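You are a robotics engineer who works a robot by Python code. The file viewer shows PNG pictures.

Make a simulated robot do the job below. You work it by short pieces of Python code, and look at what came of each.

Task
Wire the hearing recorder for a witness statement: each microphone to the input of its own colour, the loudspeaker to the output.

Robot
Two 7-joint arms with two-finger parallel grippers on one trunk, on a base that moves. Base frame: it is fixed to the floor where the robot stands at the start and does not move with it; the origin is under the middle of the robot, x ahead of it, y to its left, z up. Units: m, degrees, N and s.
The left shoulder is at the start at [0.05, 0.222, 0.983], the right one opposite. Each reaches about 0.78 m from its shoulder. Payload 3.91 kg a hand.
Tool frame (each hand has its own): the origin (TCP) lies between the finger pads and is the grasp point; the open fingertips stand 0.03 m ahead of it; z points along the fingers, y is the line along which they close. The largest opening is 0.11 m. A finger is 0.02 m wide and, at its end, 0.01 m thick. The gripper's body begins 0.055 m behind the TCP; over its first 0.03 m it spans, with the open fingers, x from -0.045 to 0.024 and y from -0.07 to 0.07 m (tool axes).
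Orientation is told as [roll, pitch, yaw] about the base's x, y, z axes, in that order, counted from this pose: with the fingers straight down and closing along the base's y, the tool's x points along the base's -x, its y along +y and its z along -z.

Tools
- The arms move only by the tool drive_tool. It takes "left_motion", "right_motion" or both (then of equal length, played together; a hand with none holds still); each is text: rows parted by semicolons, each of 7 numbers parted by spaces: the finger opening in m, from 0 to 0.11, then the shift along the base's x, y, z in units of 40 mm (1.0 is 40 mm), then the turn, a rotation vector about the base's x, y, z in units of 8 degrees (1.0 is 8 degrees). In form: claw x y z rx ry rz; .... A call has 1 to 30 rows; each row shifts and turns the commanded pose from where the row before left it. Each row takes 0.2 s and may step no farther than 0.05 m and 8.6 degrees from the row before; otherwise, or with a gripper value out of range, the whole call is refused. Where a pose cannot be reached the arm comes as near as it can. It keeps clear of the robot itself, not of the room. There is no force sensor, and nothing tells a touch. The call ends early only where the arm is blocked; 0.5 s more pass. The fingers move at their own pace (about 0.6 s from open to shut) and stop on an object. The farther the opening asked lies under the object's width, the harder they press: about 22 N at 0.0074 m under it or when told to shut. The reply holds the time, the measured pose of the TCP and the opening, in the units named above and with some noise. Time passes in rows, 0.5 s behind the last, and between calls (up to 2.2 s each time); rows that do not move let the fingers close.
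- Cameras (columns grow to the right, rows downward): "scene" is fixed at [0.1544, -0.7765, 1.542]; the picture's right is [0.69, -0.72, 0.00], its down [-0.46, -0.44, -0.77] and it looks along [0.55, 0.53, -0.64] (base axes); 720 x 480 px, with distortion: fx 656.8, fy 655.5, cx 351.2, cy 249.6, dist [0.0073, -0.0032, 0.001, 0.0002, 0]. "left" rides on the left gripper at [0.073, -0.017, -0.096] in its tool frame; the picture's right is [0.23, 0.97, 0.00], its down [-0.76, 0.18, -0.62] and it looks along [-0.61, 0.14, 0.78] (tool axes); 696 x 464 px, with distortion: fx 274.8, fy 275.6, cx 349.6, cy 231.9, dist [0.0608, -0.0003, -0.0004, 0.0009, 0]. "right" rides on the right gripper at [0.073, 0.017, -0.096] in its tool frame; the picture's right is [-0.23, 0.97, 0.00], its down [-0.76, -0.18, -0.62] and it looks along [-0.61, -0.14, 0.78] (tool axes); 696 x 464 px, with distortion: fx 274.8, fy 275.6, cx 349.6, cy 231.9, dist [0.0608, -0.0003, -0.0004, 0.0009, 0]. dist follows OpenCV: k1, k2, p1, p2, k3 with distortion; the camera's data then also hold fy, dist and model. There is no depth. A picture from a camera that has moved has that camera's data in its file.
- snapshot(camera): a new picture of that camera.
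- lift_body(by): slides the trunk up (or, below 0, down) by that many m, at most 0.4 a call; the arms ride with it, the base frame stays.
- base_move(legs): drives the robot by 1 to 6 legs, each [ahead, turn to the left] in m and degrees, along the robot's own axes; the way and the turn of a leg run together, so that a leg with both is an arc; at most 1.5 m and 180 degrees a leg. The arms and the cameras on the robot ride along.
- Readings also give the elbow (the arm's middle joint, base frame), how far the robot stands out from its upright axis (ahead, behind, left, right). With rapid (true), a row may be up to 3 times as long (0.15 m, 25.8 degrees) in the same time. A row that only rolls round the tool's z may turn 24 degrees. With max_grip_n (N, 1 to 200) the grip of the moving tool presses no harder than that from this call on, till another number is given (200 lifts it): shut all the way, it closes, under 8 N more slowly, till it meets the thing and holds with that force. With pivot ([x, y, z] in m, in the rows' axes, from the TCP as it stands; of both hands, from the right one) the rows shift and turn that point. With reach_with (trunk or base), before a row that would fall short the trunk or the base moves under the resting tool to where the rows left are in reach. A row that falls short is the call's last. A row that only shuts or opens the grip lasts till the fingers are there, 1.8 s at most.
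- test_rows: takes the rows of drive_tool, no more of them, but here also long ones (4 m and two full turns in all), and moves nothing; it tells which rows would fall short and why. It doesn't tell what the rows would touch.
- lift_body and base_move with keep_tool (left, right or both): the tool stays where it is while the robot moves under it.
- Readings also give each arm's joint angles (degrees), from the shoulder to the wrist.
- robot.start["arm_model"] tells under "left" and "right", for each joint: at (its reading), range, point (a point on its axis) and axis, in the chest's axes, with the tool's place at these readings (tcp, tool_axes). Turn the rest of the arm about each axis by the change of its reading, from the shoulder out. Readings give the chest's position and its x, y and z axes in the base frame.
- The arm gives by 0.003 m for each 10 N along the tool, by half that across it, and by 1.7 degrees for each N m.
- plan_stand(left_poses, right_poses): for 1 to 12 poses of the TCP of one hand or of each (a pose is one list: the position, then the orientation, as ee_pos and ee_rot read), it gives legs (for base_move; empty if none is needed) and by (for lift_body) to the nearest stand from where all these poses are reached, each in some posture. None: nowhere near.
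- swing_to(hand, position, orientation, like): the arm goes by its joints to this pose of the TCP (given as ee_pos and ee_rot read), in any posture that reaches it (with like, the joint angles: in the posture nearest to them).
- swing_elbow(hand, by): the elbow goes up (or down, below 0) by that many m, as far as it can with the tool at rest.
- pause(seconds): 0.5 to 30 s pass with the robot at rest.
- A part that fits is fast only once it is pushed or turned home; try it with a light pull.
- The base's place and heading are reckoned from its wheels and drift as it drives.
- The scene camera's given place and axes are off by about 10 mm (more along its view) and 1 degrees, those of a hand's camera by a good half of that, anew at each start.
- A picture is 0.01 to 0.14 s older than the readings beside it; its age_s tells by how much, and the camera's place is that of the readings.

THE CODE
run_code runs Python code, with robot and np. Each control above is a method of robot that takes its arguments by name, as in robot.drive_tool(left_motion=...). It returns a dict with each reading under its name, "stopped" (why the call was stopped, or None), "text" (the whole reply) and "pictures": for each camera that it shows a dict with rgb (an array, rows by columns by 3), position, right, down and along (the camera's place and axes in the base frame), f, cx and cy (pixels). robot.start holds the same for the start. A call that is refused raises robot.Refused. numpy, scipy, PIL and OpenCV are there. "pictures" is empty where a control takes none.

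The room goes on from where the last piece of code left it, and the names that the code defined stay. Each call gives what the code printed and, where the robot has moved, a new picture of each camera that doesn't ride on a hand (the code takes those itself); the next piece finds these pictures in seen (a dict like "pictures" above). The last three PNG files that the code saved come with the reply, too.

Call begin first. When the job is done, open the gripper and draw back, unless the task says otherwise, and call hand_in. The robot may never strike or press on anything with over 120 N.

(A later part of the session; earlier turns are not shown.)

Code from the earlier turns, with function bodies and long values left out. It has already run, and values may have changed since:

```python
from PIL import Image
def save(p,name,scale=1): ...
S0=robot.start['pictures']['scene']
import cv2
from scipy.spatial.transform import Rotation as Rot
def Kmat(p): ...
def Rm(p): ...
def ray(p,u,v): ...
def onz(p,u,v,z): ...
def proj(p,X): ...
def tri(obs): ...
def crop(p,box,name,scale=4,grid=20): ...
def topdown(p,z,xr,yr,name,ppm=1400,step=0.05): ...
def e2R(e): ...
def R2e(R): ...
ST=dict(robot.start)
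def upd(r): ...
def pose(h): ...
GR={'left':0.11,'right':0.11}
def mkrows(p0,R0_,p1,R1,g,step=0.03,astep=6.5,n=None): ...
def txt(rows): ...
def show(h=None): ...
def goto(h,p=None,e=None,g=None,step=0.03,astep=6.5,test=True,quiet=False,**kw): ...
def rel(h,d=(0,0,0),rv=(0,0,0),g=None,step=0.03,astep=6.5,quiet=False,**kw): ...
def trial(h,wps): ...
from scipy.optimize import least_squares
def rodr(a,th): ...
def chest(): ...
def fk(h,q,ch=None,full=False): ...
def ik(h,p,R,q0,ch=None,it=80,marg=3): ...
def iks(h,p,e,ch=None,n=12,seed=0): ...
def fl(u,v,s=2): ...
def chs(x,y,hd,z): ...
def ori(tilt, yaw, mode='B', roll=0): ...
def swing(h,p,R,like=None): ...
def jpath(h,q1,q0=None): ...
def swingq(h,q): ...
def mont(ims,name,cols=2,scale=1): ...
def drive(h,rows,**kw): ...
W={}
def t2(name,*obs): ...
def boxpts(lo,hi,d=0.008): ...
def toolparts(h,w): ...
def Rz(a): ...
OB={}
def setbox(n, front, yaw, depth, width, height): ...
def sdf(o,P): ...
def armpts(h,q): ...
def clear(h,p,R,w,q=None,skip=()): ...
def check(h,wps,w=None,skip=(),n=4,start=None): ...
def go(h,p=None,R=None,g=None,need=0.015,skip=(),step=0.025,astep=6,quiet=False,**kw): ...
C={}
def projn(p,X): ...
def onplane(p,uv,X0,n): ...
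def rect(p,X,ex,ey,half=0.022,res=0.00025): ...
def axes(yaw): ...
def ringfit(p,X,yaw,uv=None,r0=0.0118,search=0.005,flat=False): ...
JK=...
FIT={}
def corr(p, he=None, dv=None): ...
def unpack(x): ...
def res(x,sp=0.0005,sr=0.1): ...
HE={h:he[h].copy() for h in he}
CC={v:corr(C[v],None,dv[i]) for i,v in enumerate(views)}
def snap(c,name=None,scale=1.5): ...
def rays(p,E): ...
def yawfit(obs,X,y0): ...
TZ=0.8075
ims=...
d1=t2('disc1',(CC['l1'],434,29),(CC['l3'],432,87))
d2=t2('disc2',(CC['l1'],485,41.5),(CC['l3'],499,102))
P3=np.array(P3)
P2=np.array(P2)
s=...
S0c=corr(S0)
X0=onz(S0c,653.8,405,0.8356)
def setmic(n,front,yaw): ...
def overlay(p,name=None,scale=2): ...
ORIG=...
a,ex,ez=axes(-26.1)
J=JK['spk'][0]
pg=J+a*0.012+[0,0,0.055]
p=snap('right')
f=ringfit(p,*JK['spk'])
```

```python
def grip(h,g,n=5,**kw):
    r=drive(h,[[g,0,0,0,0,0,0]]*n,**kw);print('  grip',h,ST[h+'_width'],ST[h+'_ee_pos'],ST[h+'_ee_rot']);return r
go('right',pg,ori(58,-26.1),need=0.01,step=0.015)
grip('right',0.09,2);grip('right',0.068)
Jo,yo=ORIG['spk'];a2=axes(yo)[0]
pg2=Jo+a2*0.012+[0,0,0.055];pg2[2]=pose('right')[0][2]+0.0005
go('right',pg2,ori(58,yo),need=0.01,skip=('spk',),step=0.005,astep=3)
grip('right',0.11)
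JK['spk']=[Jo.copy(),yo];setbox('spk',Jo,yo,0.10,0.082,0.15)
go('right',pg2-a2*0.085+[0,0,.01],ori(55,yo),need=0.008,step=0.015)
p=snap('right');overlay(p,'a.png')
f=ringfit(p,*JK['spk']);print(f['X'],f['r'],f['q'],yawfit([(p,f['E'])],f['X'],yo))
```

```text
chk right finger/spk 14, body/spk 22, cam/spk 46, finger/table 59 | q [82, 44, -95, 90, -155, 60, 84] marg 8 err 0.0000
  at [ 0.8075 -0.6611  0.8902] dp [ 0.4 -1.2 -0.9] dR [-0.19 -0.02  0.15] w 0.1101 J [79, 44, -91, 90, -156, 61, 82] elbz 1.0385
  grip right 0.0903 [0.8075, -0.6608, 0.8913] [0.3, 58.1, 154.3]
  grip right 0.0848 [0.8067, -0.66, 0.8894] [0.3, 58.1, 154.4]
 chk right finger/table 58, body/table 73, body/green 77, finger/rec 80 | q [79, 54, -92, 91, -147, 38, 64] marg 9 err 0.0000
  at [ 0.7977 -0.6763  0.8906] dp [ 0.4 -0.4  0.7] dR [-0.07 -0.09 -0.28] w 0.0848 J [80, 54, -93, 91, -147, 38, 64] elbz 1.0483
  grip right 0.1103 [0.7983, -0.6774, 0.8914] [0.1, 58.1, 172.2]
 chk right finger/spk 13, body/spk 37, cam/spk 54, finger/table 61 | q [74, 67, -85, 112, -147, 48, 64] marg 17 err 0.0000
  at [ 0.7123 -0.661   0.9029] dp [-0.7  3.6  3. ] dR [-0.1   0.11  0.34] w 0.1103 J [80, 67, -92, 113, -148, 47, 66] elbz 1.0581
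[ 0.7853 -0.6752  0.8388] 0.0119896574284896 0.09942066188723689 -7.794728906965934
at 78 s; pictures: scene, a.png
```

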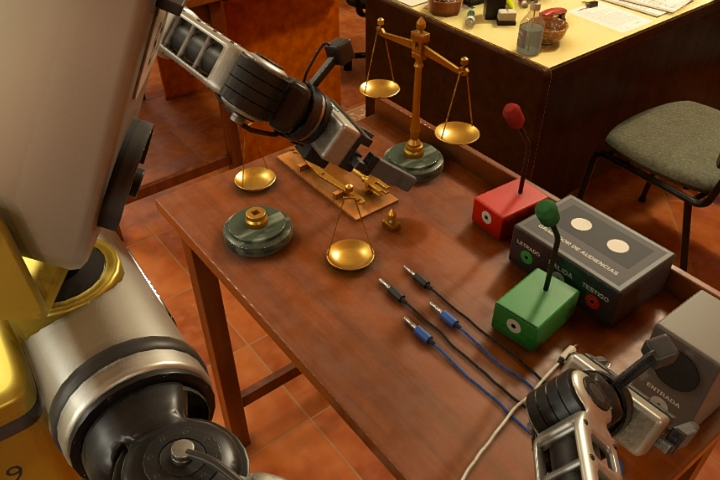

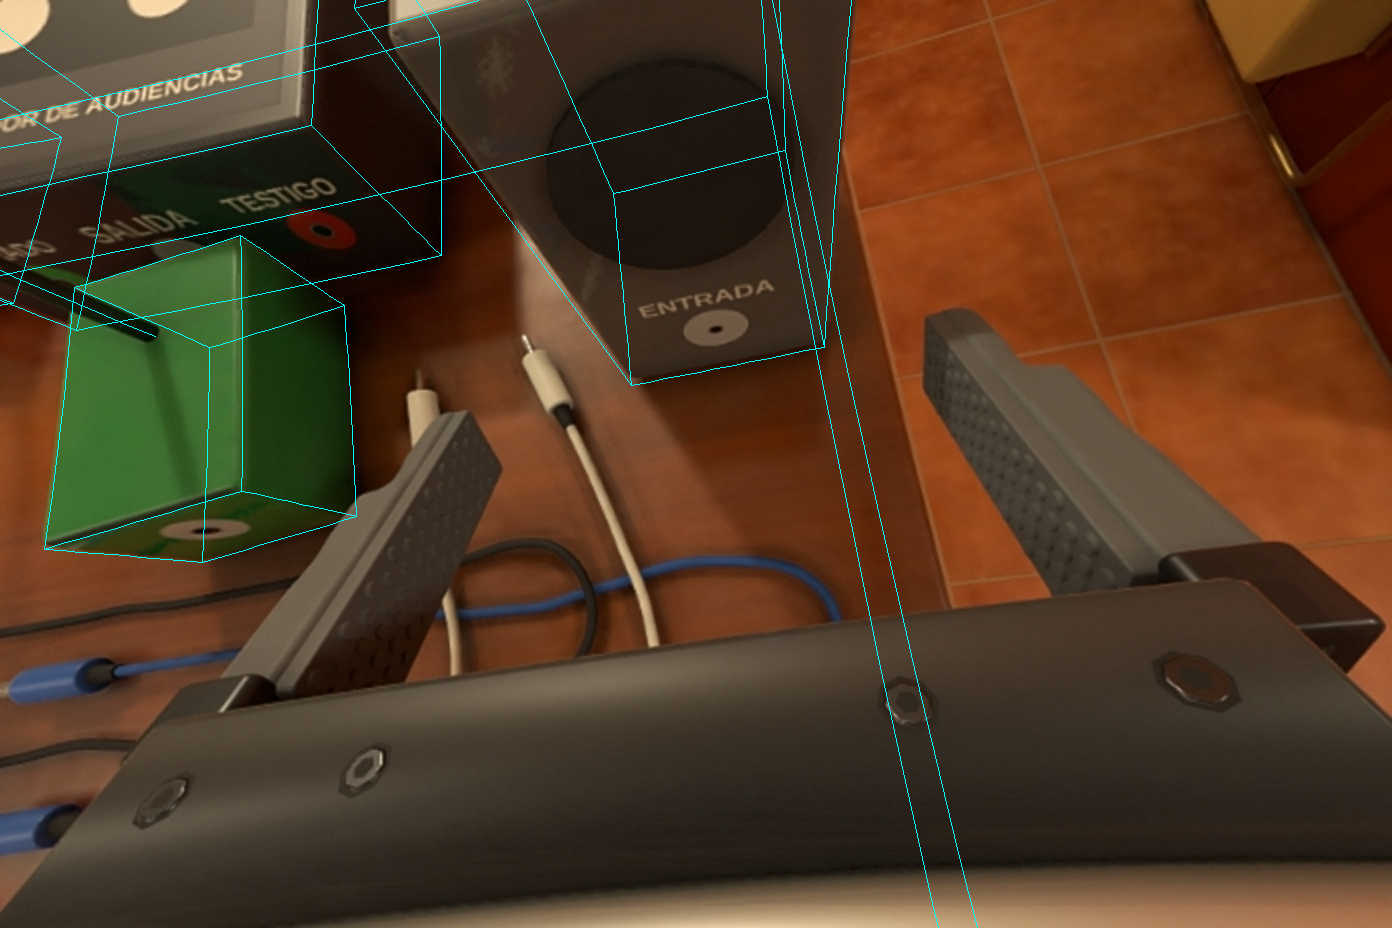

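```python
for i in range(8):
    p=snap('right');f=ringfit(p,*JK['spk'])
    print(ST['clock'],p['tcp'],ST['right_ee_rot'],p['raw']['position'],f['uv'],f['X'],ST['chest position'],ST['right_joint angles'])
    if i%2: upd(robot.pause(seconds=0.5))
```

```text
78.3 [ 0.7123 -0.661   0.9029] [0.2, 54.9, 172.9] [ 0.6739 -0.674   1.0186] [357.4801 163.9146] [ 0.7853 -0.6752  0.8388] [0.23, -0.276, 1.0841] [79.5, 67.3, -91.7, 113.0, -147.8, 47.0, 66.5]
78.3 [ 0.7123 -0.661   0.9029] [0.2, 54.9, 172.9] [ 0.6739 -0.674   1.0186] [357.4859 163.9089] [ 0.7853 -0.6752  0.8388] [0.23, -0.276, 1.0841] [79.5, 67.3, -91.7, 113.0, -147.8, 47.0, 66.5]
78.8 [ 0.7123 -0.6613  0.9027] [0.1, 54.9, 172.9] [ 0.674  -0.6744  1.0184] [356.9629 163.7072] [ 0.7853 -0.6752  0.8389] [0.2299, -0.276, 1.0841] [79.5, 67.3, -91.7, 112.9, -147.7, 46.9, 66.5]
78.8 [ 0.7123 -0.6613  0.9027] [0.1, 54.9, 172.9] [ 0.674  -0.6744  1.0184] [356.9648 163.6964] [ 0.7853 -0.6752  0.8389] [0.2299, -0.276, 1.0841] [79.5, 67.3, -91.7, 112.9, -147.7, 46.9, 66.5]
79.3 [ 0.7124 -0.6612  0.9028] [0.1, 54.9, 172.9] [ 0.6741 -0.6743  1.0184] [357.1287 163.8573] [ 0.7853 -0.6752  0.8388] [0.2299, -0.276, 1.0841] [79.5, 67.3, -91.7, 112.9, -147.7, 46.9, 66.5]
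79.3 [ 0.7124 -0.6612  0.9028] [0.1, 54.9, 172.9] [ 0.6741 -0.6743  1.0184] [357.1173 163.8546] [ 0.7853 -0.6752  0.8388] [0.2299, -0.276, 1.0841] [79.5, 67.3, -91.7, 112.9, -147.7, 46.9, 66.5]
79.8 [ 0.7124 -0.6611  0.9028] [0.1, 54.9, 172.9] [ 0.6741 -0.6743  1.0184] [357.2808 163.8496] [ 0.7853 -0.6753  0.8388] [0.2299, -0.276, 1.0841] [79.5, 67.3, -91.7, 112.9, -147.7, 46.9, 66.5]
79.8 [ 0.7124 -0.6611  0.9028] [0.1, 54.9, 172.9] [ 0.6741 -0.6743  1.0184] [357.2758 163.85  ] [ 0.7853 -0.6753  0.8388] [0.2299, -0.276, 1.0841] [79.5, 67.3, -91.7, 112.9, -147.7, 46.9, 66.5]
at 80 s; pictures: scene
```

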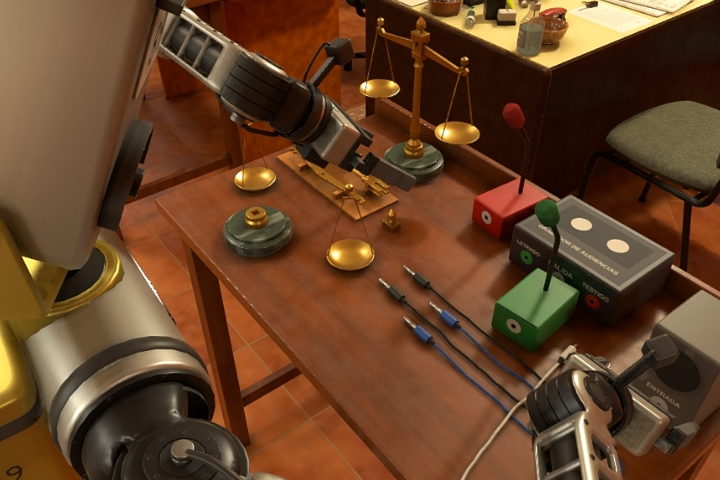

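```python
CMD={};LOG={'left':[],'right':[]}
def meas(h): return np.array(ST[h+'_ee_pos'],float),e2R(ST[h+'_ee_rot'])
def reset_cmd(h): CMD[h]=meas(h);LOG[h]=[]
for h in('left','right'): reset_cmd(h)
CMD['right']=(pg2-a2*0.085+[0,0,.01]+[0,0.0015,0],ori(55,yo))
def pose(h): return CMD[h][0].copy(),CMD[h][1].copy()
def drive(h,rows,**kw):
    r=None
    for i in range(0,len(rows),30):
        ch_=np.round(np.array(rows[i:i+30],float),5)
        r=upd(robot.drive_tool(**{h+'_motion':txt(ch_)},**kw))
        GR[h]=ch_[-1][0];p,R=CMD[h]
        for w in ch_: p=p+w[1:4]*.04;R=Rot.from_rotvec(w[4:]*8,degrees=True).as_matrix()@R
        CMD[h]=(p,R)
        if r['stopped'] or 'out of reach' in r['text'] or 'short by' in r['text']:
            print(r['text']);reset_cmd(h); raise RuntimeError('move did not finish')
        pm,Rm_=meas(h)
        if np.abs(ch_[:,1:]).max()>0: LOG[h].append(np.r_[(pm-p)*1000,Rot.from_matrix(Rm_@R.T).as_rotvec(degrees=True)])
    return r
def rebias(h):
    L=np.array(LOG[h]);m=L.mean(0);print('bias',h,len(L),np.round(m,2),'sd',np.round(L.std(0),2))
    p,R=CMD[h];CMD[h]=(p+m[:3]/1000,R);LOG[h]=list(L-np.r_[m[:3],0,0,0])
def go(h,p=None,R=None,g=None,need=0.015,skip=(),step=0.025,astep=6,quiet=False,**kw):
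    p0,Ra=pose(h);p=p0 if p is None else np.array(p,float);R=Ra if R is None else R
    w=max(ST[h+'_width'],g or 0)
    c,mm,me=check(h,[(p,R)],w,skip)
    if c<need: raise RuntimeError('too close')
    rows=mkrows(p0,Ra,p,R,GR[h] if g is None else g,step,astep)
    t=robot.test_rows(**{h+'_motion':txt(rows[:30])})['text']
    if 'every row is in reach' not in t: print(t);raise RuntimeError('reach')
    r=drive(h,rows,**kw)
    if not quiet: print('  at',p,'meas-cmd',np.round(LOG[h][-1],1),'w',ST[h+'_width'],'J',np.round(ST[h+'_joint angles']).astype(int).tolist(),'elbz',ST[h+'_elbow'][2],'chz',ST['chest position'][2])
    return r
CAMT={}
for h,s_ in(('right',1),('left',-1)):
    ps=[C[v] for v in C if C[v]['cam']==h]
    CAMT[h]=(np.mean([p['R'].T@(p['position']-p['tcp']) for p in ps],0),Rot.from_matrix([p['R'].T@Rm(p) for p in ps]).mean().as_matrix());print(CAMT[h])
def camat(p,tcp,R):
    q={k:v for k,v in p.items() if k!='raw'};t,Rc=CAMT[p['cam']]
    q['position']=tcp+R@t;q['right'],q['down'],q['along']=(R@Rc).T;q['tcp']=tcp;q['R']=R
    return corr(q)
def snap(c,name=None,scale=2):
    r=upd(robot.snapshot(camera=c));p=r['pictures'][c];p['cam']=c
    if name: save(p,name,scale)
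    if c=='scene': return corr(p)
    q=camat(p,*pose(c));q['m']=corr(p);return q
setbox('spk',Jo,yo,0.10,0.085,0.15)
a,ex,ez=axes(-0.7);Jg=JK['green'][0]
pgm=np.array([*(Jg+a*0.028)[:2],TZ+0.042])
for t_ in(50,55,60):
    check('right',[([0.67,-0.60,0.91],ori(50,0)),(pgm-a*.08+[0,0,.04],ori(t_,-0.7)),(pgm,ori(t_,-0.7))],w=0.096,n=6)
P3f=np.array([0.60,-0.21,0.8356]);P3y=75
check('right',[([0.67,-0.60,0.91],ori(50,0)),(pgm+[0,0,.035],ori(55,-0.7)),([0.70,-0.43,TZ+.08],ori(55,20)),([0.62,-0.30,TZ+.08],ori(55,65)),([*(P3f+axes(P3y)[0]*.028)[:2],TZ+.042],ori(55,P3y))],w=0.096,n=6,skip=('green','greenneck','greenneck2','greenhead'))
```

```text
(array([ 0.0727,  0.0181, -0.0959]), array([[-0.2277, -0.7615, -0.6068],
       [ 0.9737, -0.1785, -0.1414],
       [-0.0006, -0.6231,  0.7822]]))
(array([ 0.073 , -0.0165, -0.095 ]), array([[ 0.2277, -0.7619, -0.6063],
       [ 0.9737,  0.1777,  0.1424],
       [-0.0008, -0.6228,  0.7824]]))
 chk right cam/greenhead -0, finger/green 12, finger/table 15, cam/greenneck2 15, body/green 29, cam/greenneck 41 | q [76, 30, -92, 93, -150, 57, 72] marg 13 err 0.0000
 chk right cam/greenhead 10, finger/green 12, finger/table 17, body/green 28, cam/greenneck2 28, body/table 37 | q [74, 31, -92, 94, -159, 56, 76] marg 5 err 0.0000
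 chk right finger/green 12, finger/table 18, cam/greenhead 21, body/green 27, body/table 31, cam/greenneck2 40 | q [82, 30, -105, 96, -163, 54, 92] marg 1 err 0.0249
 chk right finger/table 17, finger/pan 26, hand/otherhand 26, finger/hanger 32, body/table 37, finger/spk 48 | q [66, 15, -89, 104, -118, 36, 5] marg 9 err 0.0000
at 80 s; pictures: none, as the robot has not moved
```

```python
go('left',[0.66,-0.10,1.12],ori(50,-25),need=0.03)
r=upd(robot.lift_body(by=-0.07,keep_tool='both'));print(r['stopped']);show()
pgm=np.array([*(Jg+a*0.018)[:2],TZ+0.036])
check('right',[([0.67,-0.60,0.91],ori(50,0)),(pgm-a*.08+[0,0,.04],ori(55,-0.7)),(pgm,ori(55,-0.7))],w=0.096,n=6)
go('right',[0.67,-0.60,0.91],ori(50,0),g=0.096)
go('right',pgm-a*.08+[0,0,.04],ori(55,-0.7))
p=snap('right');overlay(p,'a.png')
for q in(p,p['m']):
    f=ringfit(q,*JK['green']);print(f['X'],f['r'],f['q'])
```

```text
chk left finger/hanger 113, body/hanger 162, finger/greenhead 166, finger/hanger2 180 | q [119, 80, -80, 135, -93, 77, 44] marg 8 err 0.0000
  at [ 0.66 -0.1   1.12] meas-cmd [-1.3  0.1  3.5  0.2 -0.2  0.1] w 0.1099 J [123, 80, -84, 135, -92, 77, 45] elbz 1.1256 chz 1.0841
None
left [0.6582, -0.1006, 1.1241] [-0.4, 50.1, 155.0] w 0.1099 J [133.1, 72.6, -82.5, 124.0, -84.1, 84.2, 41.9] elb [0.4499, 0.1918, 1.0882]
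right [0.7132, -0.663, 0.9016] [0.1, 54.9, 172.8] w 0.1103 J [88.5, 68.4, -88.6, 114.6, -134.3, 53.1, 57.7] elb [0.3122, -0.7904, 1.012]
 chk right finger/table 11, finger/green 12, cam/greenhead 22, body/table 31, body/green 32, cam/greenneck2 39 | q [83, 33, -93, 101, -150, 61, 75] marg 14 err 0.0000
 chk right finger/spk 54, finger/table 69, finger/green 85, body/table 91 | q [89, 69, -85, 125, -127, 61, 55] marg 19 err 0.0000
  at [ 0.67 -0.6   0.91] meas-cmd [-0.1 -0.3  3.5 -0.   0.1  0.4] w 0.096 J [91, 69, -86, 126, -126, 60, 55] elbz 1.0175 chz 1.0142
 chk right finger/green 38, finger/table 51, body/table 71, cam/greenhead 76 | q [85, 41, -89, 122, -148, 74, 78] marg 16 err 0.0000
  at [ 0.709  -0.4658  0.8835] meas-cmd [-3.1  3.7  5.1  0.   0.2  0.3] w 0.096 J [85, 41, -89, 122, -148, 75, 78] elbz 0.9977 chz 1.0182
[ 0.771  -0.4703  0.8342] 0.011838085961018516 0.09817569468220776
[ 0.771  -0.4656  0.836 ] 0.012173595875271642 0.10246339863410621
at 87 s; pictures: scene, a.png
```

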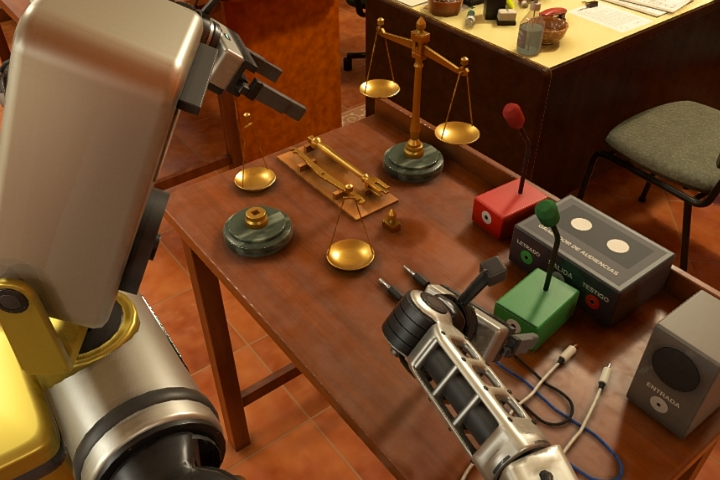

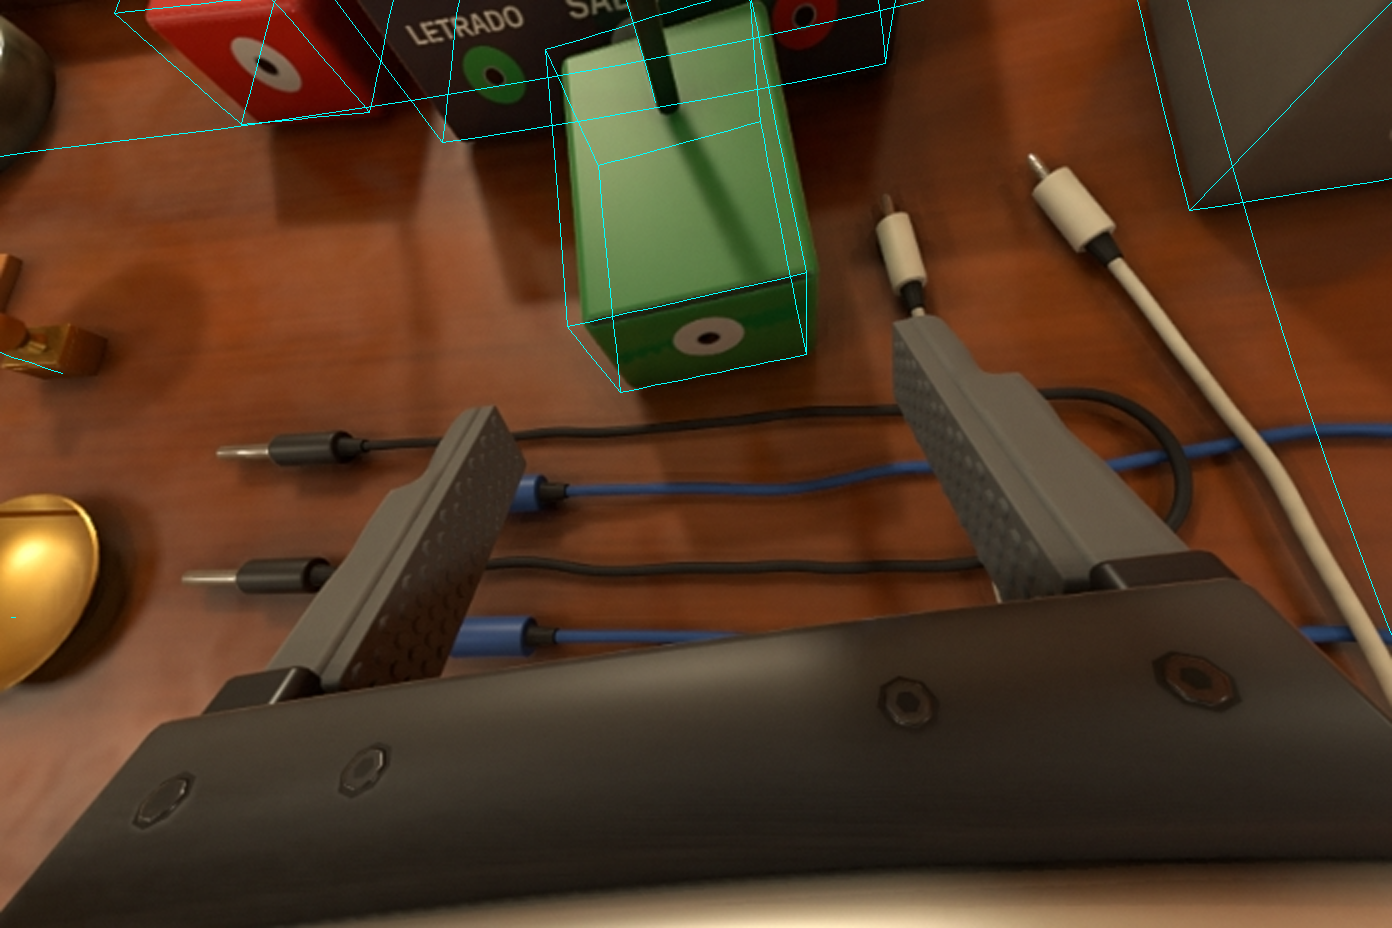

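```python
def pose(h): return meas(h)
def snap(c,name=None,scale=2):
    r=upd(robot.snapshot(camera=c));p=r['pictures'][c];p['cam']=c
    if name: save(p,name,scale)
    if c!='scene': p['tcp'],p['R']=meas(c)
    return corr(p)
reset_cmd('right')
def campos(p,js):
    # camera position from rings, with the measured orientation
    A=np.zeros((3,3));b=np.zeros(3)
    for j in js:
        f=ringfit(p,*JK[j]);o,d=ray(p,*f['uv']);M=np.eye(3)-np.outer(d,d);A+=M;b+=M@JK[j][0]
    return np.linalg.solve(A,b)
p=snap('right');js=('green','letrado','red');c0=campos(p,js);m0=p['tcp'];k0=p['position'];tot=np.zeros(3)
for d in [(0,0,0),(0,1,0),(0,1,0),(0,-1,0),(0,-.5,0),(0,0,1),(0,0,-1),(0,0,-.5),(1,0,0),(3,0,0),(-3,0,0),(0,0,0)]:
    tot+=d;rel('right',np.array(d)/1000,quiet=True);p=snap('right')
    print(tot,'vis',np.round((campos(p,js)-c0)*1000,2),'tcp',np.round((p['tcp']-m0)*1000,1),'cam',np.round((p['position']-k0)*1000,1),ST['right_ee_rot'],ST['chest position'][2],np.round(ringfit(p,*JK['green'])['uv'],2))
```

```text
[0. 0. 0.] vis [0.25 0.18 0.04] tcp [0.1 0.  0. ] cam [0.1 0.  0.1] [0.1, 54.8, 179.7] 1.0182 [354.21 168.64]
[0. 1. 0.] vis [ 0.7  -0.61 -1.15] tcp [ 0.8  0.5 -0.4] cam [ 2.1 -2.2 -0.6] [0.1, 54.8, 179.7] 1.0182 [353.92 168.  ]
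[0. 2. 0.] vis [ 1.37  2.02 -0.68] tcp [ 2.1  0.9 -0.5] cam [ 1.2  1.9 -2.1] [0.1, 54.8, 179.7] 1.0182 [357.63 168.15]
[0. 1. 0.] vis [ 1.46  1.01 -1.87] tcp [ 2.9  0.1 -1. ] cam [ 2.7 -1.2 -2.3] [0.1, 54.8, 179.6] 1.0182 [354.91 168.92]
[0.  0.5 0. ] vis [ 2.15 -0.07 -1.53] tcp [ 3.9 -1.3 -0.9] cam [ 2.5 -0.3 -0.9] [0.1, 54.8, 179.7] 1.0182 [354.44 169.94]
[0.  0.5 1. ] vis [ 2.18 -0.11 -1.61] tcp [ 4.  -1.3 -0.9] cam [ 2.5 -0.4 -1. ] [0.1, 54.8, 179.7] 1.0182 [354.33 169.93]
[0.  0.5 0. ] vis [ 1.58 -1.16 -2.42] tcp [ 2.1 -1.5 -2. ] cam [ 0.6 -2.2 -3.9] [0.1, 54.8, 179.7] 1.0182 [352.57 168.39]
[ 0.   0.5 -0.5] vis [ 1.43 -0.96 -3.65] tcp [ 0.6 -0.8 -3.3] cam [ 1.3 -1.7 -4.5] [0.1, 54.8, 179.7] 1.0182 [352.39 167.37]
[ 1.   0.5 -0.5] vis [ 2.77 -0.97 -4.25] tcp [ 2.7 -1.9 -3.7] cam [ 2.6 -1.7 -2.5] [0.1, 54.8, 179.7] 1.0182 [352.47 168.95]
[ 4.   0.5 -0.5] vis [ 4.98  0.07 -4.12] tcp [ 6.2  0.  -3.6] cam [ 4.5 -0.6 -4.8] [0.0, 54.8, 179.7] 1.0182 [354.28 171.76]
[ 1.   0.5 -0.5] vis [ 1.92 -1.68 -4.04] tcp [ 3.4 -1.4 -3.9] cam [ 1.6 -2.7 -4.7] [0.1, 54.8, 179.7] 1.0182 [351.51 168.06]
[ 1.   0.5 -0.5] vis [ 2.11 -1.76 -4.14] tcp [ 3.5 -1.5 -4. ] cam [ 1.8 -2.8 -4.8] [0.1, 54.8, 179.7] 1.0182 [351.31 168.22]
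at 92 s; pictures: scene
```

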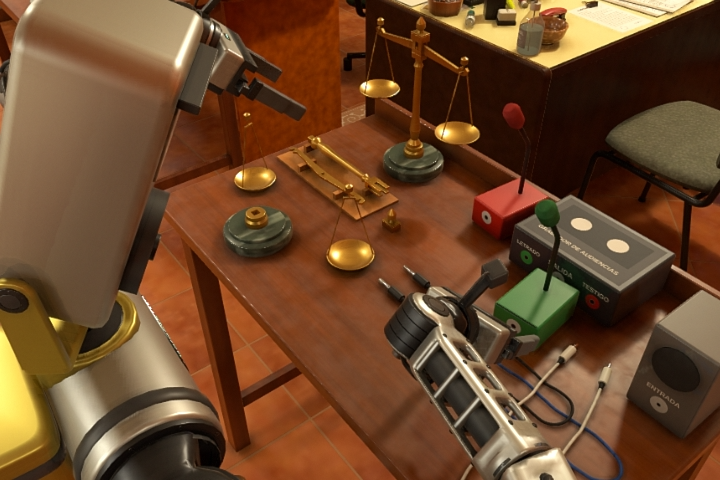

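```python
Rfix=snap('right')
def campos2(p,js,ref):
    A=np.zeros((3,3));b=np.zeros(3);uv=[]
    for j in js:
        f=ringfit(p,*JK[j]);o,d=ray(ref,*f['uv']);M=np.eye(3)-np.outer(d,d);A+=M;b+=M@JK[j][0];uv.append(f['uv'])
    return np.linalg.solve(A,b),np.array(uv)
c0,uv0=campos2(Rfix,js,Rfix);tot=np.zeros(3);m0=Rfix['tcp']
for d,n in [((0,.05,0),1),((0,-.05,0),1),((0,.2,0),1),((0,.2,0),1),((0,.2,0),1),((0,.4,0),1),((0,.4,0),1),((0,.4,0),4),((0,-1.8,0),4),((-5,0,0),5),((5,0,0),5),((-5,0,0),5),((5,0,0),5),((0,0,2),4),((0,0,-2),4),((0,0,2),4)]:
    tot+=d;drive('right',[[GR['right'],*(np.array(d)/n/40),0,0,0]]*n);p=snap('right');c,uv=campos2(p,js,Rfix)
    print(tot,'err',np.round((c-c0)*1000-tot,2),'tcp err',np.round((p['tcp']-m0)*1000-tot,1),np.round(uv[0]-uv0[0],2),ST['right_joint angles'])
```

```text
[0.   0.05 0.  ] err [ 0.08  0.01 -0.07] tcp err [0.1 0.  0. ] [0.08 0.05] [84.1, 41.2, -88.7, 121.8, -148.3, 73.9, 78.0]
[0. 0. 0.] err [0.07 0.15 0.  ] tcp err [0.1 0.2 0. ] [0.21 0.07] [84.1, 41.2, -88.7, 121.8, -148.3, 73.9, 78.0]
[0.  0.2 0. ] err [0.02 0.03 0.09] tcp err [0.1 0.  0. ] [0.34 0.08] [84.1, 41.2, -88.7, 121.8, -148.3, 73.9, 78.0]
[0.  0.4 0. ] err [ 0.02 -0.15  0.09] tcp err [ 0.1 -0.2  0. ] [0.36 0.08] [84.1, 41.2, -88.7, 121.8, -148.3, 73.9, 78.0]
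[0.  0.6 0. ] err [0.75 0.46 1.13] tcp err [-1.1 -0.7  1.8] [1.96 1.54] [84.2, 41.0, -88.6, 121.6, -148.2, 74.0, 78.0]
[0. 1. 0.] err [ 0.81 -0.05  1.17] tcp err [-1.1 -1.1  1.8] [1.85 1.67] [84.2, 41.0, -88.6, 121.6, -148.1, 74.0, 78.0]
[0.  1.4 0. ] err [1.51 0.34 1.15] tcp err [ 0.6 -0.3  1.3] [3.1  2.39] [84.2, 40.8, -88.6, 121.4, -148.1, 74.0, 78.0]
[0.  1.8 0. ] err [0.9  0.73 0.85] tcp err [ 0.9 -0.9  1.1] [4.1  1.06] [84.1, 40.7, -88.5, 121.5, -148.2, 74.2, 78.1]
[ 0. -0.  0.] err [0.19 1.25 0.24] tcp err [0.5 1.3 0.8] [1.86 0.16] [84.1, 41.0, -88.6, 121.7, -148.3, 74.1, 78.0]
[-5. -0.  0.] err [0.87 0.45 1.55] tcp err [-1.4 -0.8  1.3] [ 0.19 -4.4 ] [84.1, 41.5, -88.4, 122.8, -148.2, 74.6, 78.2]
[ 0. -0.  0.] err [0.77 1.06 0.6 ] tcp err [ 0.4 -0.1  0.7] [1.81 1.22] [83.9, 41.0, -88.4, 121.6, -148.3, 74.0, 77.8]
[-5. -0.  0.] err [0.83 0.5  0.71] tcp err [-1.  -0.1  2.1] [ 0.05 -5.11] [83.8, 41.5, -88.3, 122.8, -148.4, 74.7, 78.2]
[ 0. -0.  0.] err [-0.59 -0.2  -0.43] tcp err [-2.2 -1.2  0.4] [-0.56 -0.98] [83.7, 41.3, -88.3, 121.9, -148.5, 74.0, 77.8]
[ 0. -0.  2.] err [1.08 0.8  0.51] tcp err [-0.1  0.3  1.5] [1.98 3.1 ] [84.0, 41.0, -88.0, 121.6, -148.0, 74.2, 77.5]
[ 0. -0.  0.] err [1.2  0.67 1.25] tcp err [-0.1 -1.   0.2] [1.53 2.34] [83.8, 41.0, -88.1, 121.5, -148.2, 74.1, 77.6]
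[ 0. -0.  2.] err [0.35 0.91 0.96] tcp err [-1.3 -0.7  1.1] [2.12 2.39] [83.9, 41.0, -87.9, 121.7, -147.9, 74.4, 77.5]
at 104 s; pictures: scene
```

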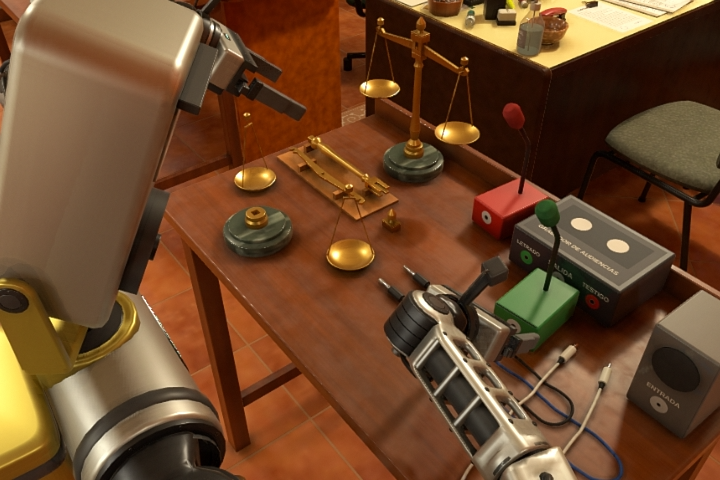

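```python
def go(h,p=None,R=None,g=None,need=0.015,skip=(),step=0.025,astep=6,quiet=False,**kw):
    p0,Ra=pose(h);p=p0 if p is None else np.array(p,float);R=Ra if R is None else R
    w=max(ST[h+'_width'],g or 0)
    c,mm,me=check(h,[(p,R)],w,skip)
    if c<need: raise RuntimeError('too close')
    rows=mkrows(p0,Ra,p,R,GR[h] if g is None else g,step,astep)
    t=robot.test_rows(**{h+'_motion':txt(rows[:30])})['text']
    if 'every row is in reach' not in t: print(t);raise RuntimeError('reach')
    r=drive(h,rows,**kw);pn,Rn=pose(h)
    if not quiet: print('  at',pn,'dp',np.round((pn-p)*1000,1),np.round(Rot.from_matrix(Rn@R.T).as_rotvec(degrees=True),1),'w',ST[h+'_width'],'J',np.round(ST[h+'_joint angles']).astype(int).tolist(),'elbz',ST[h+'_elbow'][2],'chz',ST['chest position'][2])
    return r
go('right',pgm-a*.035+[0,0,.02],ori(55,-0.7),need=0.008)
go('right',pgm,ori(55,-0.7),need=0.008,step=0.012)
grip('right',0.08,2);grip('right',0.055)
p=snap('right','a.png')
GM0=pose('right')
```

```text
chk right finger/green 12, finger/table 31, cam/greenhead 39, body/table 51 | q [84, 37, -91, 110, -150, 67, 77] marg 14 err 0.0000
  at [ 0.7552 -0.4638  0.8652] dp [1.2 2.5 1.7] [-0.1  0.2 -0.3] w 0.096 J [82, 36, -90, 110, -150, 68, 76] elbz 0.9856 chz 1.0178
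 chk right finger/green 10, finger/table 11, cam/greenhead 22, body/table 31 | q [82, 33, -92, 101, -150, 61, 75] marg 14 err 0.0000
  at [ 0.7903 -0.4682  0.8414] dp [ 1.3 -1.5 -2.1] [ 0.2 -0.2  0.3] w 0.096 J [80, 33, -90, 101, -151, 61, 73] elbz 0.9724 chz 1.0178
  grip right 0.08 [0.7905, -0.4684, 0.8413] [-0.4, 55.2, 179.3]
  grip right 0.075 [0.7913, -0.467, 0.8416] [-0.3, 55.2, 179.5]
at 109 s; pictures: scene, a.png
```

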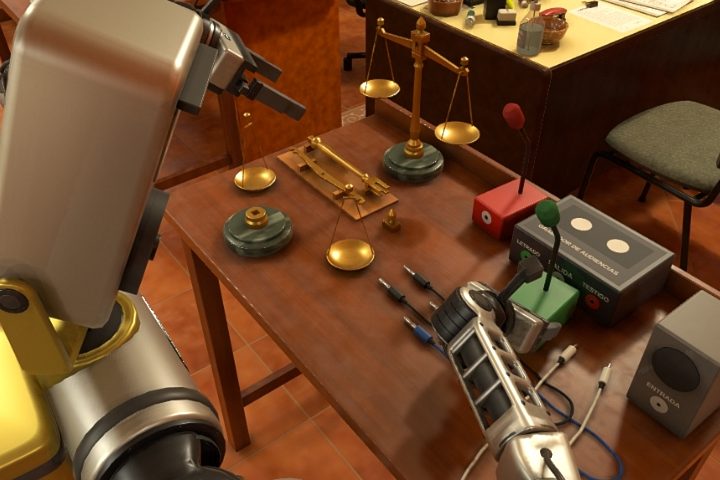

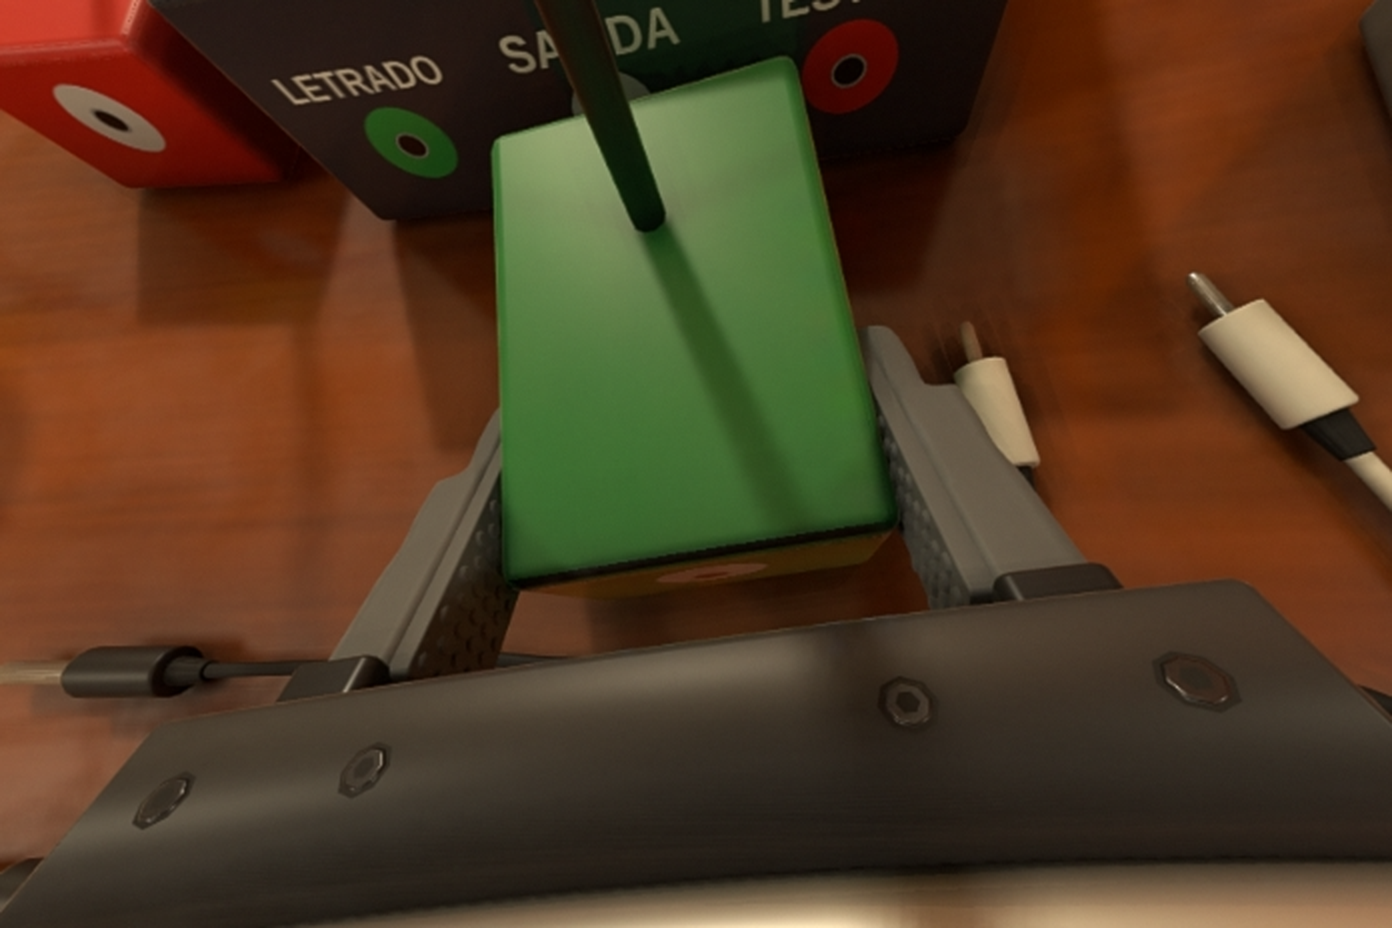

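```python
G0=p
rel('right',(0,0,0.01),step=0.004)
p=snap('right');mont([G0,p],'a.png')
```

```text
right [0.7894, -0.469, 0.8534] [-0.3, 55.4, 179.2] w 0.0746 J [81.9, 33.7, -90.3, 101.4, -149.7, 61.6, 73.3] elb [0.4608, -0.6982, 0.9787]
at 110 s; pictures: scene, a.png
```

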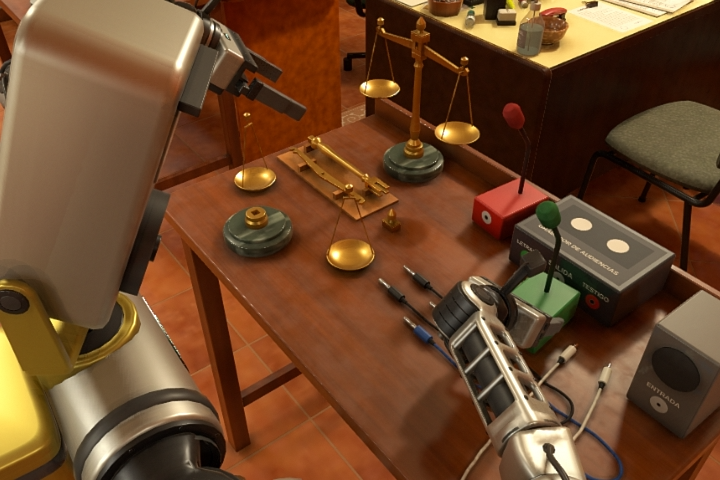

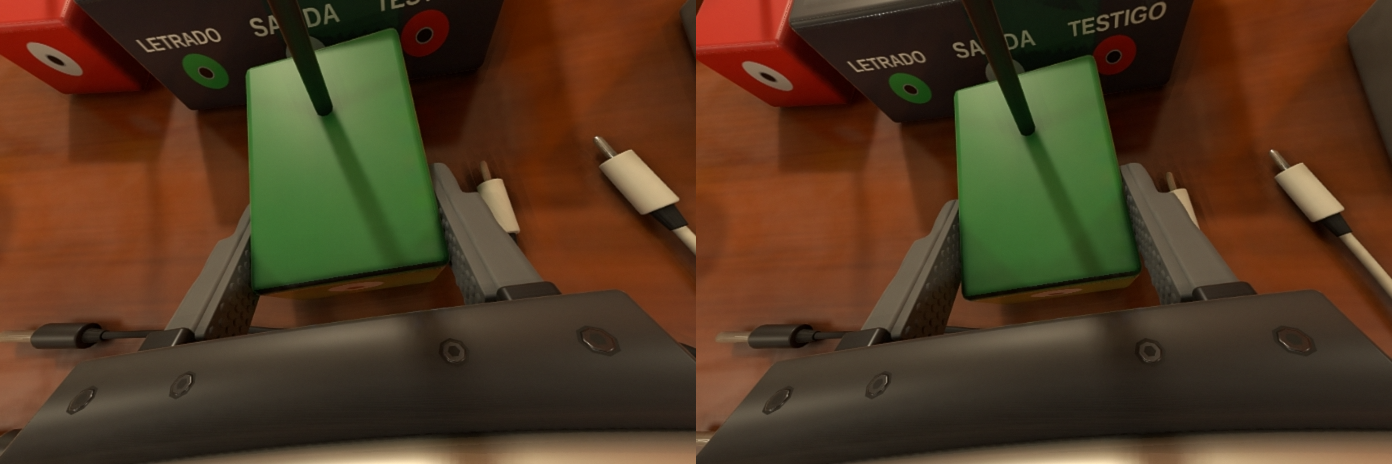

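```python
Sx=snap('scene')
crop(S0,(480,190,600,360),'t0.png',4);crop(Sx,(480,190,600,360),'t1.png',4)
grip('right',0.09,3)
Sy=snap('scene');crop(Sy,(480,190,600,360),'t2.png',4)
mont([np.array(Image.open('t%d.png'%i)) for i in range(3)],'a.png',3)
p=snap('right');mont([G0,p],'b.png')
import os
for i in range(3): os.remove('t%d.png'%i)
```

```text
grip right 0.0898 [0.7889, -0.4678, 0.8522] [-0.3, 55.4, 179.2]
at 111 s; pictures: scene, a.png, b.png
```

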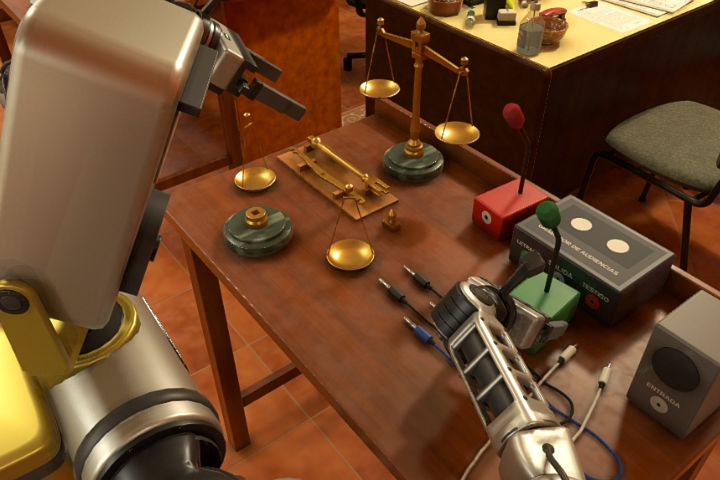

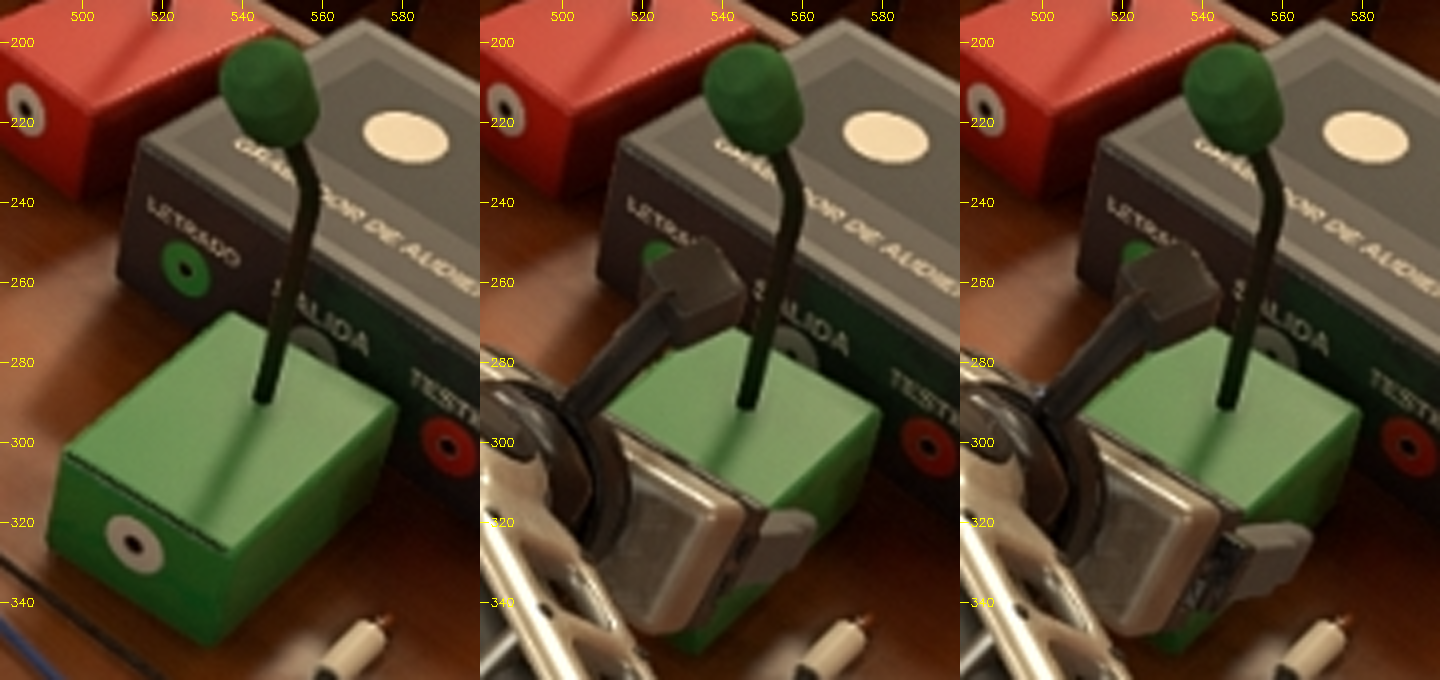

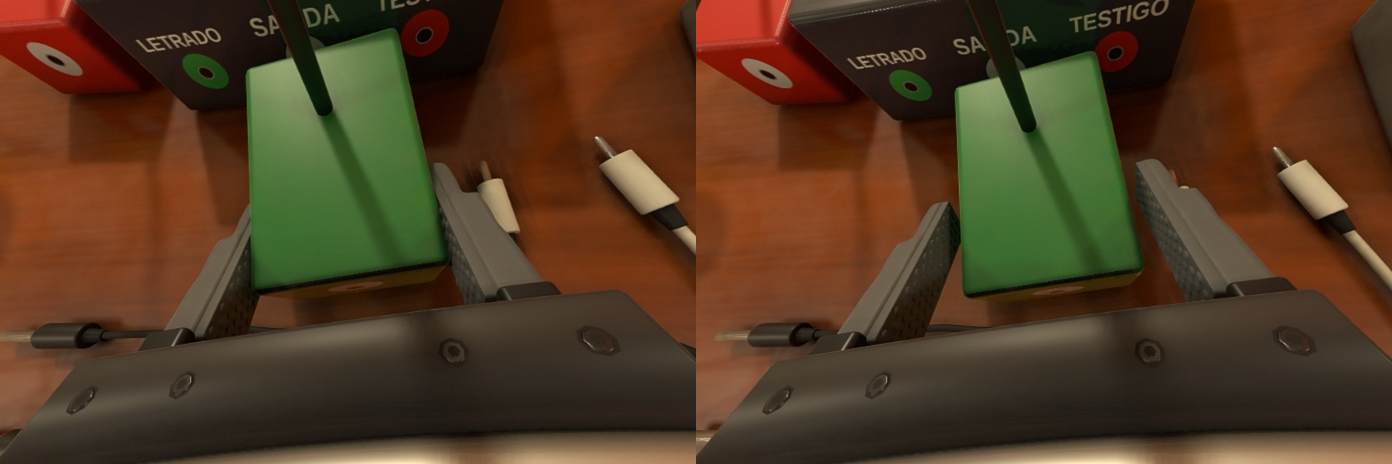

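```python
rel('right',(0.003,-0.001,-0.011),step=0.005)
grip('right',0.0,6,max_grip_n=200)
G0=snap('right')
rel('right',(0,0,0.008),step=0.002)
p=snap('right');mont([G0,p],'a.png')
```

```text
right [0.7912, -0.4711, 0.8409] [-0.3, 55.4, 179.2] w 0.0898 J [80.4, 33.4, -90.7, 100.3, -151.3, 60.5, 73.8] elb [0.4585, -0.6986, 0.9734]
  grip right 0.075 [0.7913, -0.4707, 0.8409] [-0.3, 55.4, 179.2]
right [0.791, -0.4699, 0.8453] [-0.3, 54.3, 179.3] w 0.0749 J [81.2, 33.2, -90.3, 100.2, -149.2, 61.1, 72.6] elb [0.4612, -0.6981, 0.977]
at 115 s; pictures: scene, a.png
```

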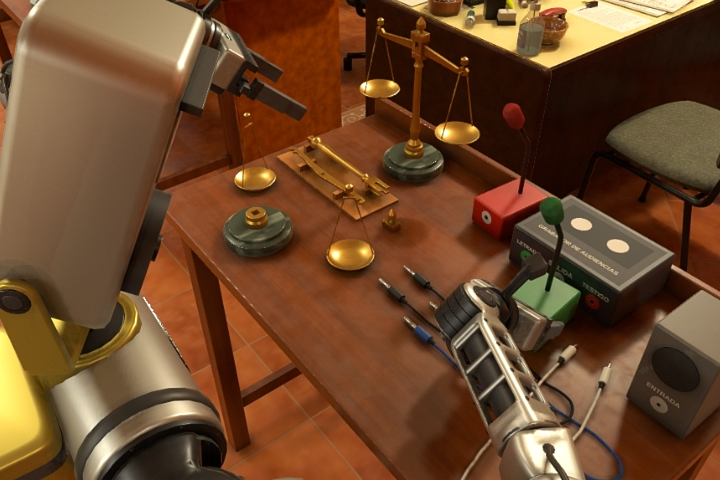

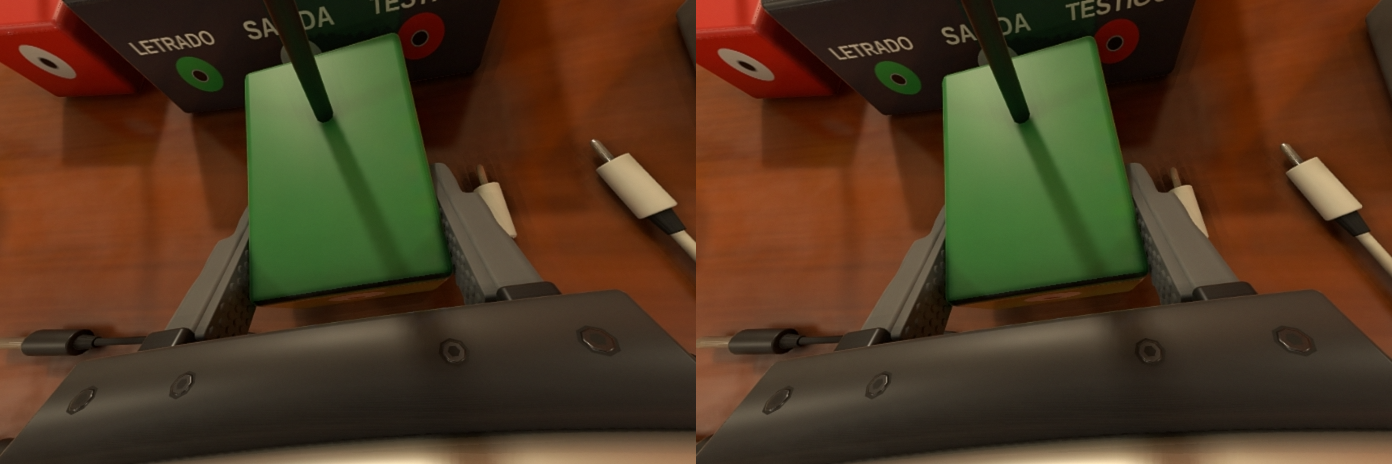

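```python
rel('right',(0,0,-0.008),step=0.002)
GS=('green','greenneck','greenneck2','greenhead')
pG,RG=pose('right');zG=pG[2]
off=0.022  # TCP behind the front face
def gtcp(front,yaw): return np.array([*(np.array(front)+axes(yaw)[0][:2]*off),zG])
path=[(gtcp((0.778,-0.43),-3),ori(55.3,-3)),(gtcp((0.795,-0.36),-3),ori(55.3,-3)),(gtcp((0.803,-0.31),1),ori(55.3,1)),(gtcp((0.815,-0.302),2),ori(55.3,2))]
check('right',path,skip=GS,n=6)
go('right',*path[0],skip=GS,need=0.005,step=0.006)
p=snap('right');mont([G0,p],'a.png')
```

```text
right [0.7919, -0.4696, 0.8432] [0.0, 56.0, 179.4] w 0.0749 J [80.1, 33.3, -90.3, 100.5, -152.1, 60.8, 73.8] elb [0.4594, -0.6971, 0.9705]
 chk right finger/table 10, body/table 30, body/pan 43, body/hanger 43, finger/rec 48, finger/finial 69 | q [90, 1, -104, 75, -143, 58, 84] marg 12 err 0.0000
 chk right finger/table 10, body/table 30, finger/rec 71, arm/table 91 | q [82, 25, -93, 96, -152, 66, 79] marg 12 err 0.0000
  at [ 0.8011 -0.4326  0.8414] dp [ 1.1 -1.4 -1.8] [-0.1  0.  -0.8] w 0.0745 J [80, 25, -90, 96, -153, 67, 78] elbz 0.9747 chz 1.0213
at 117 s; pictures: scene, a.png
```

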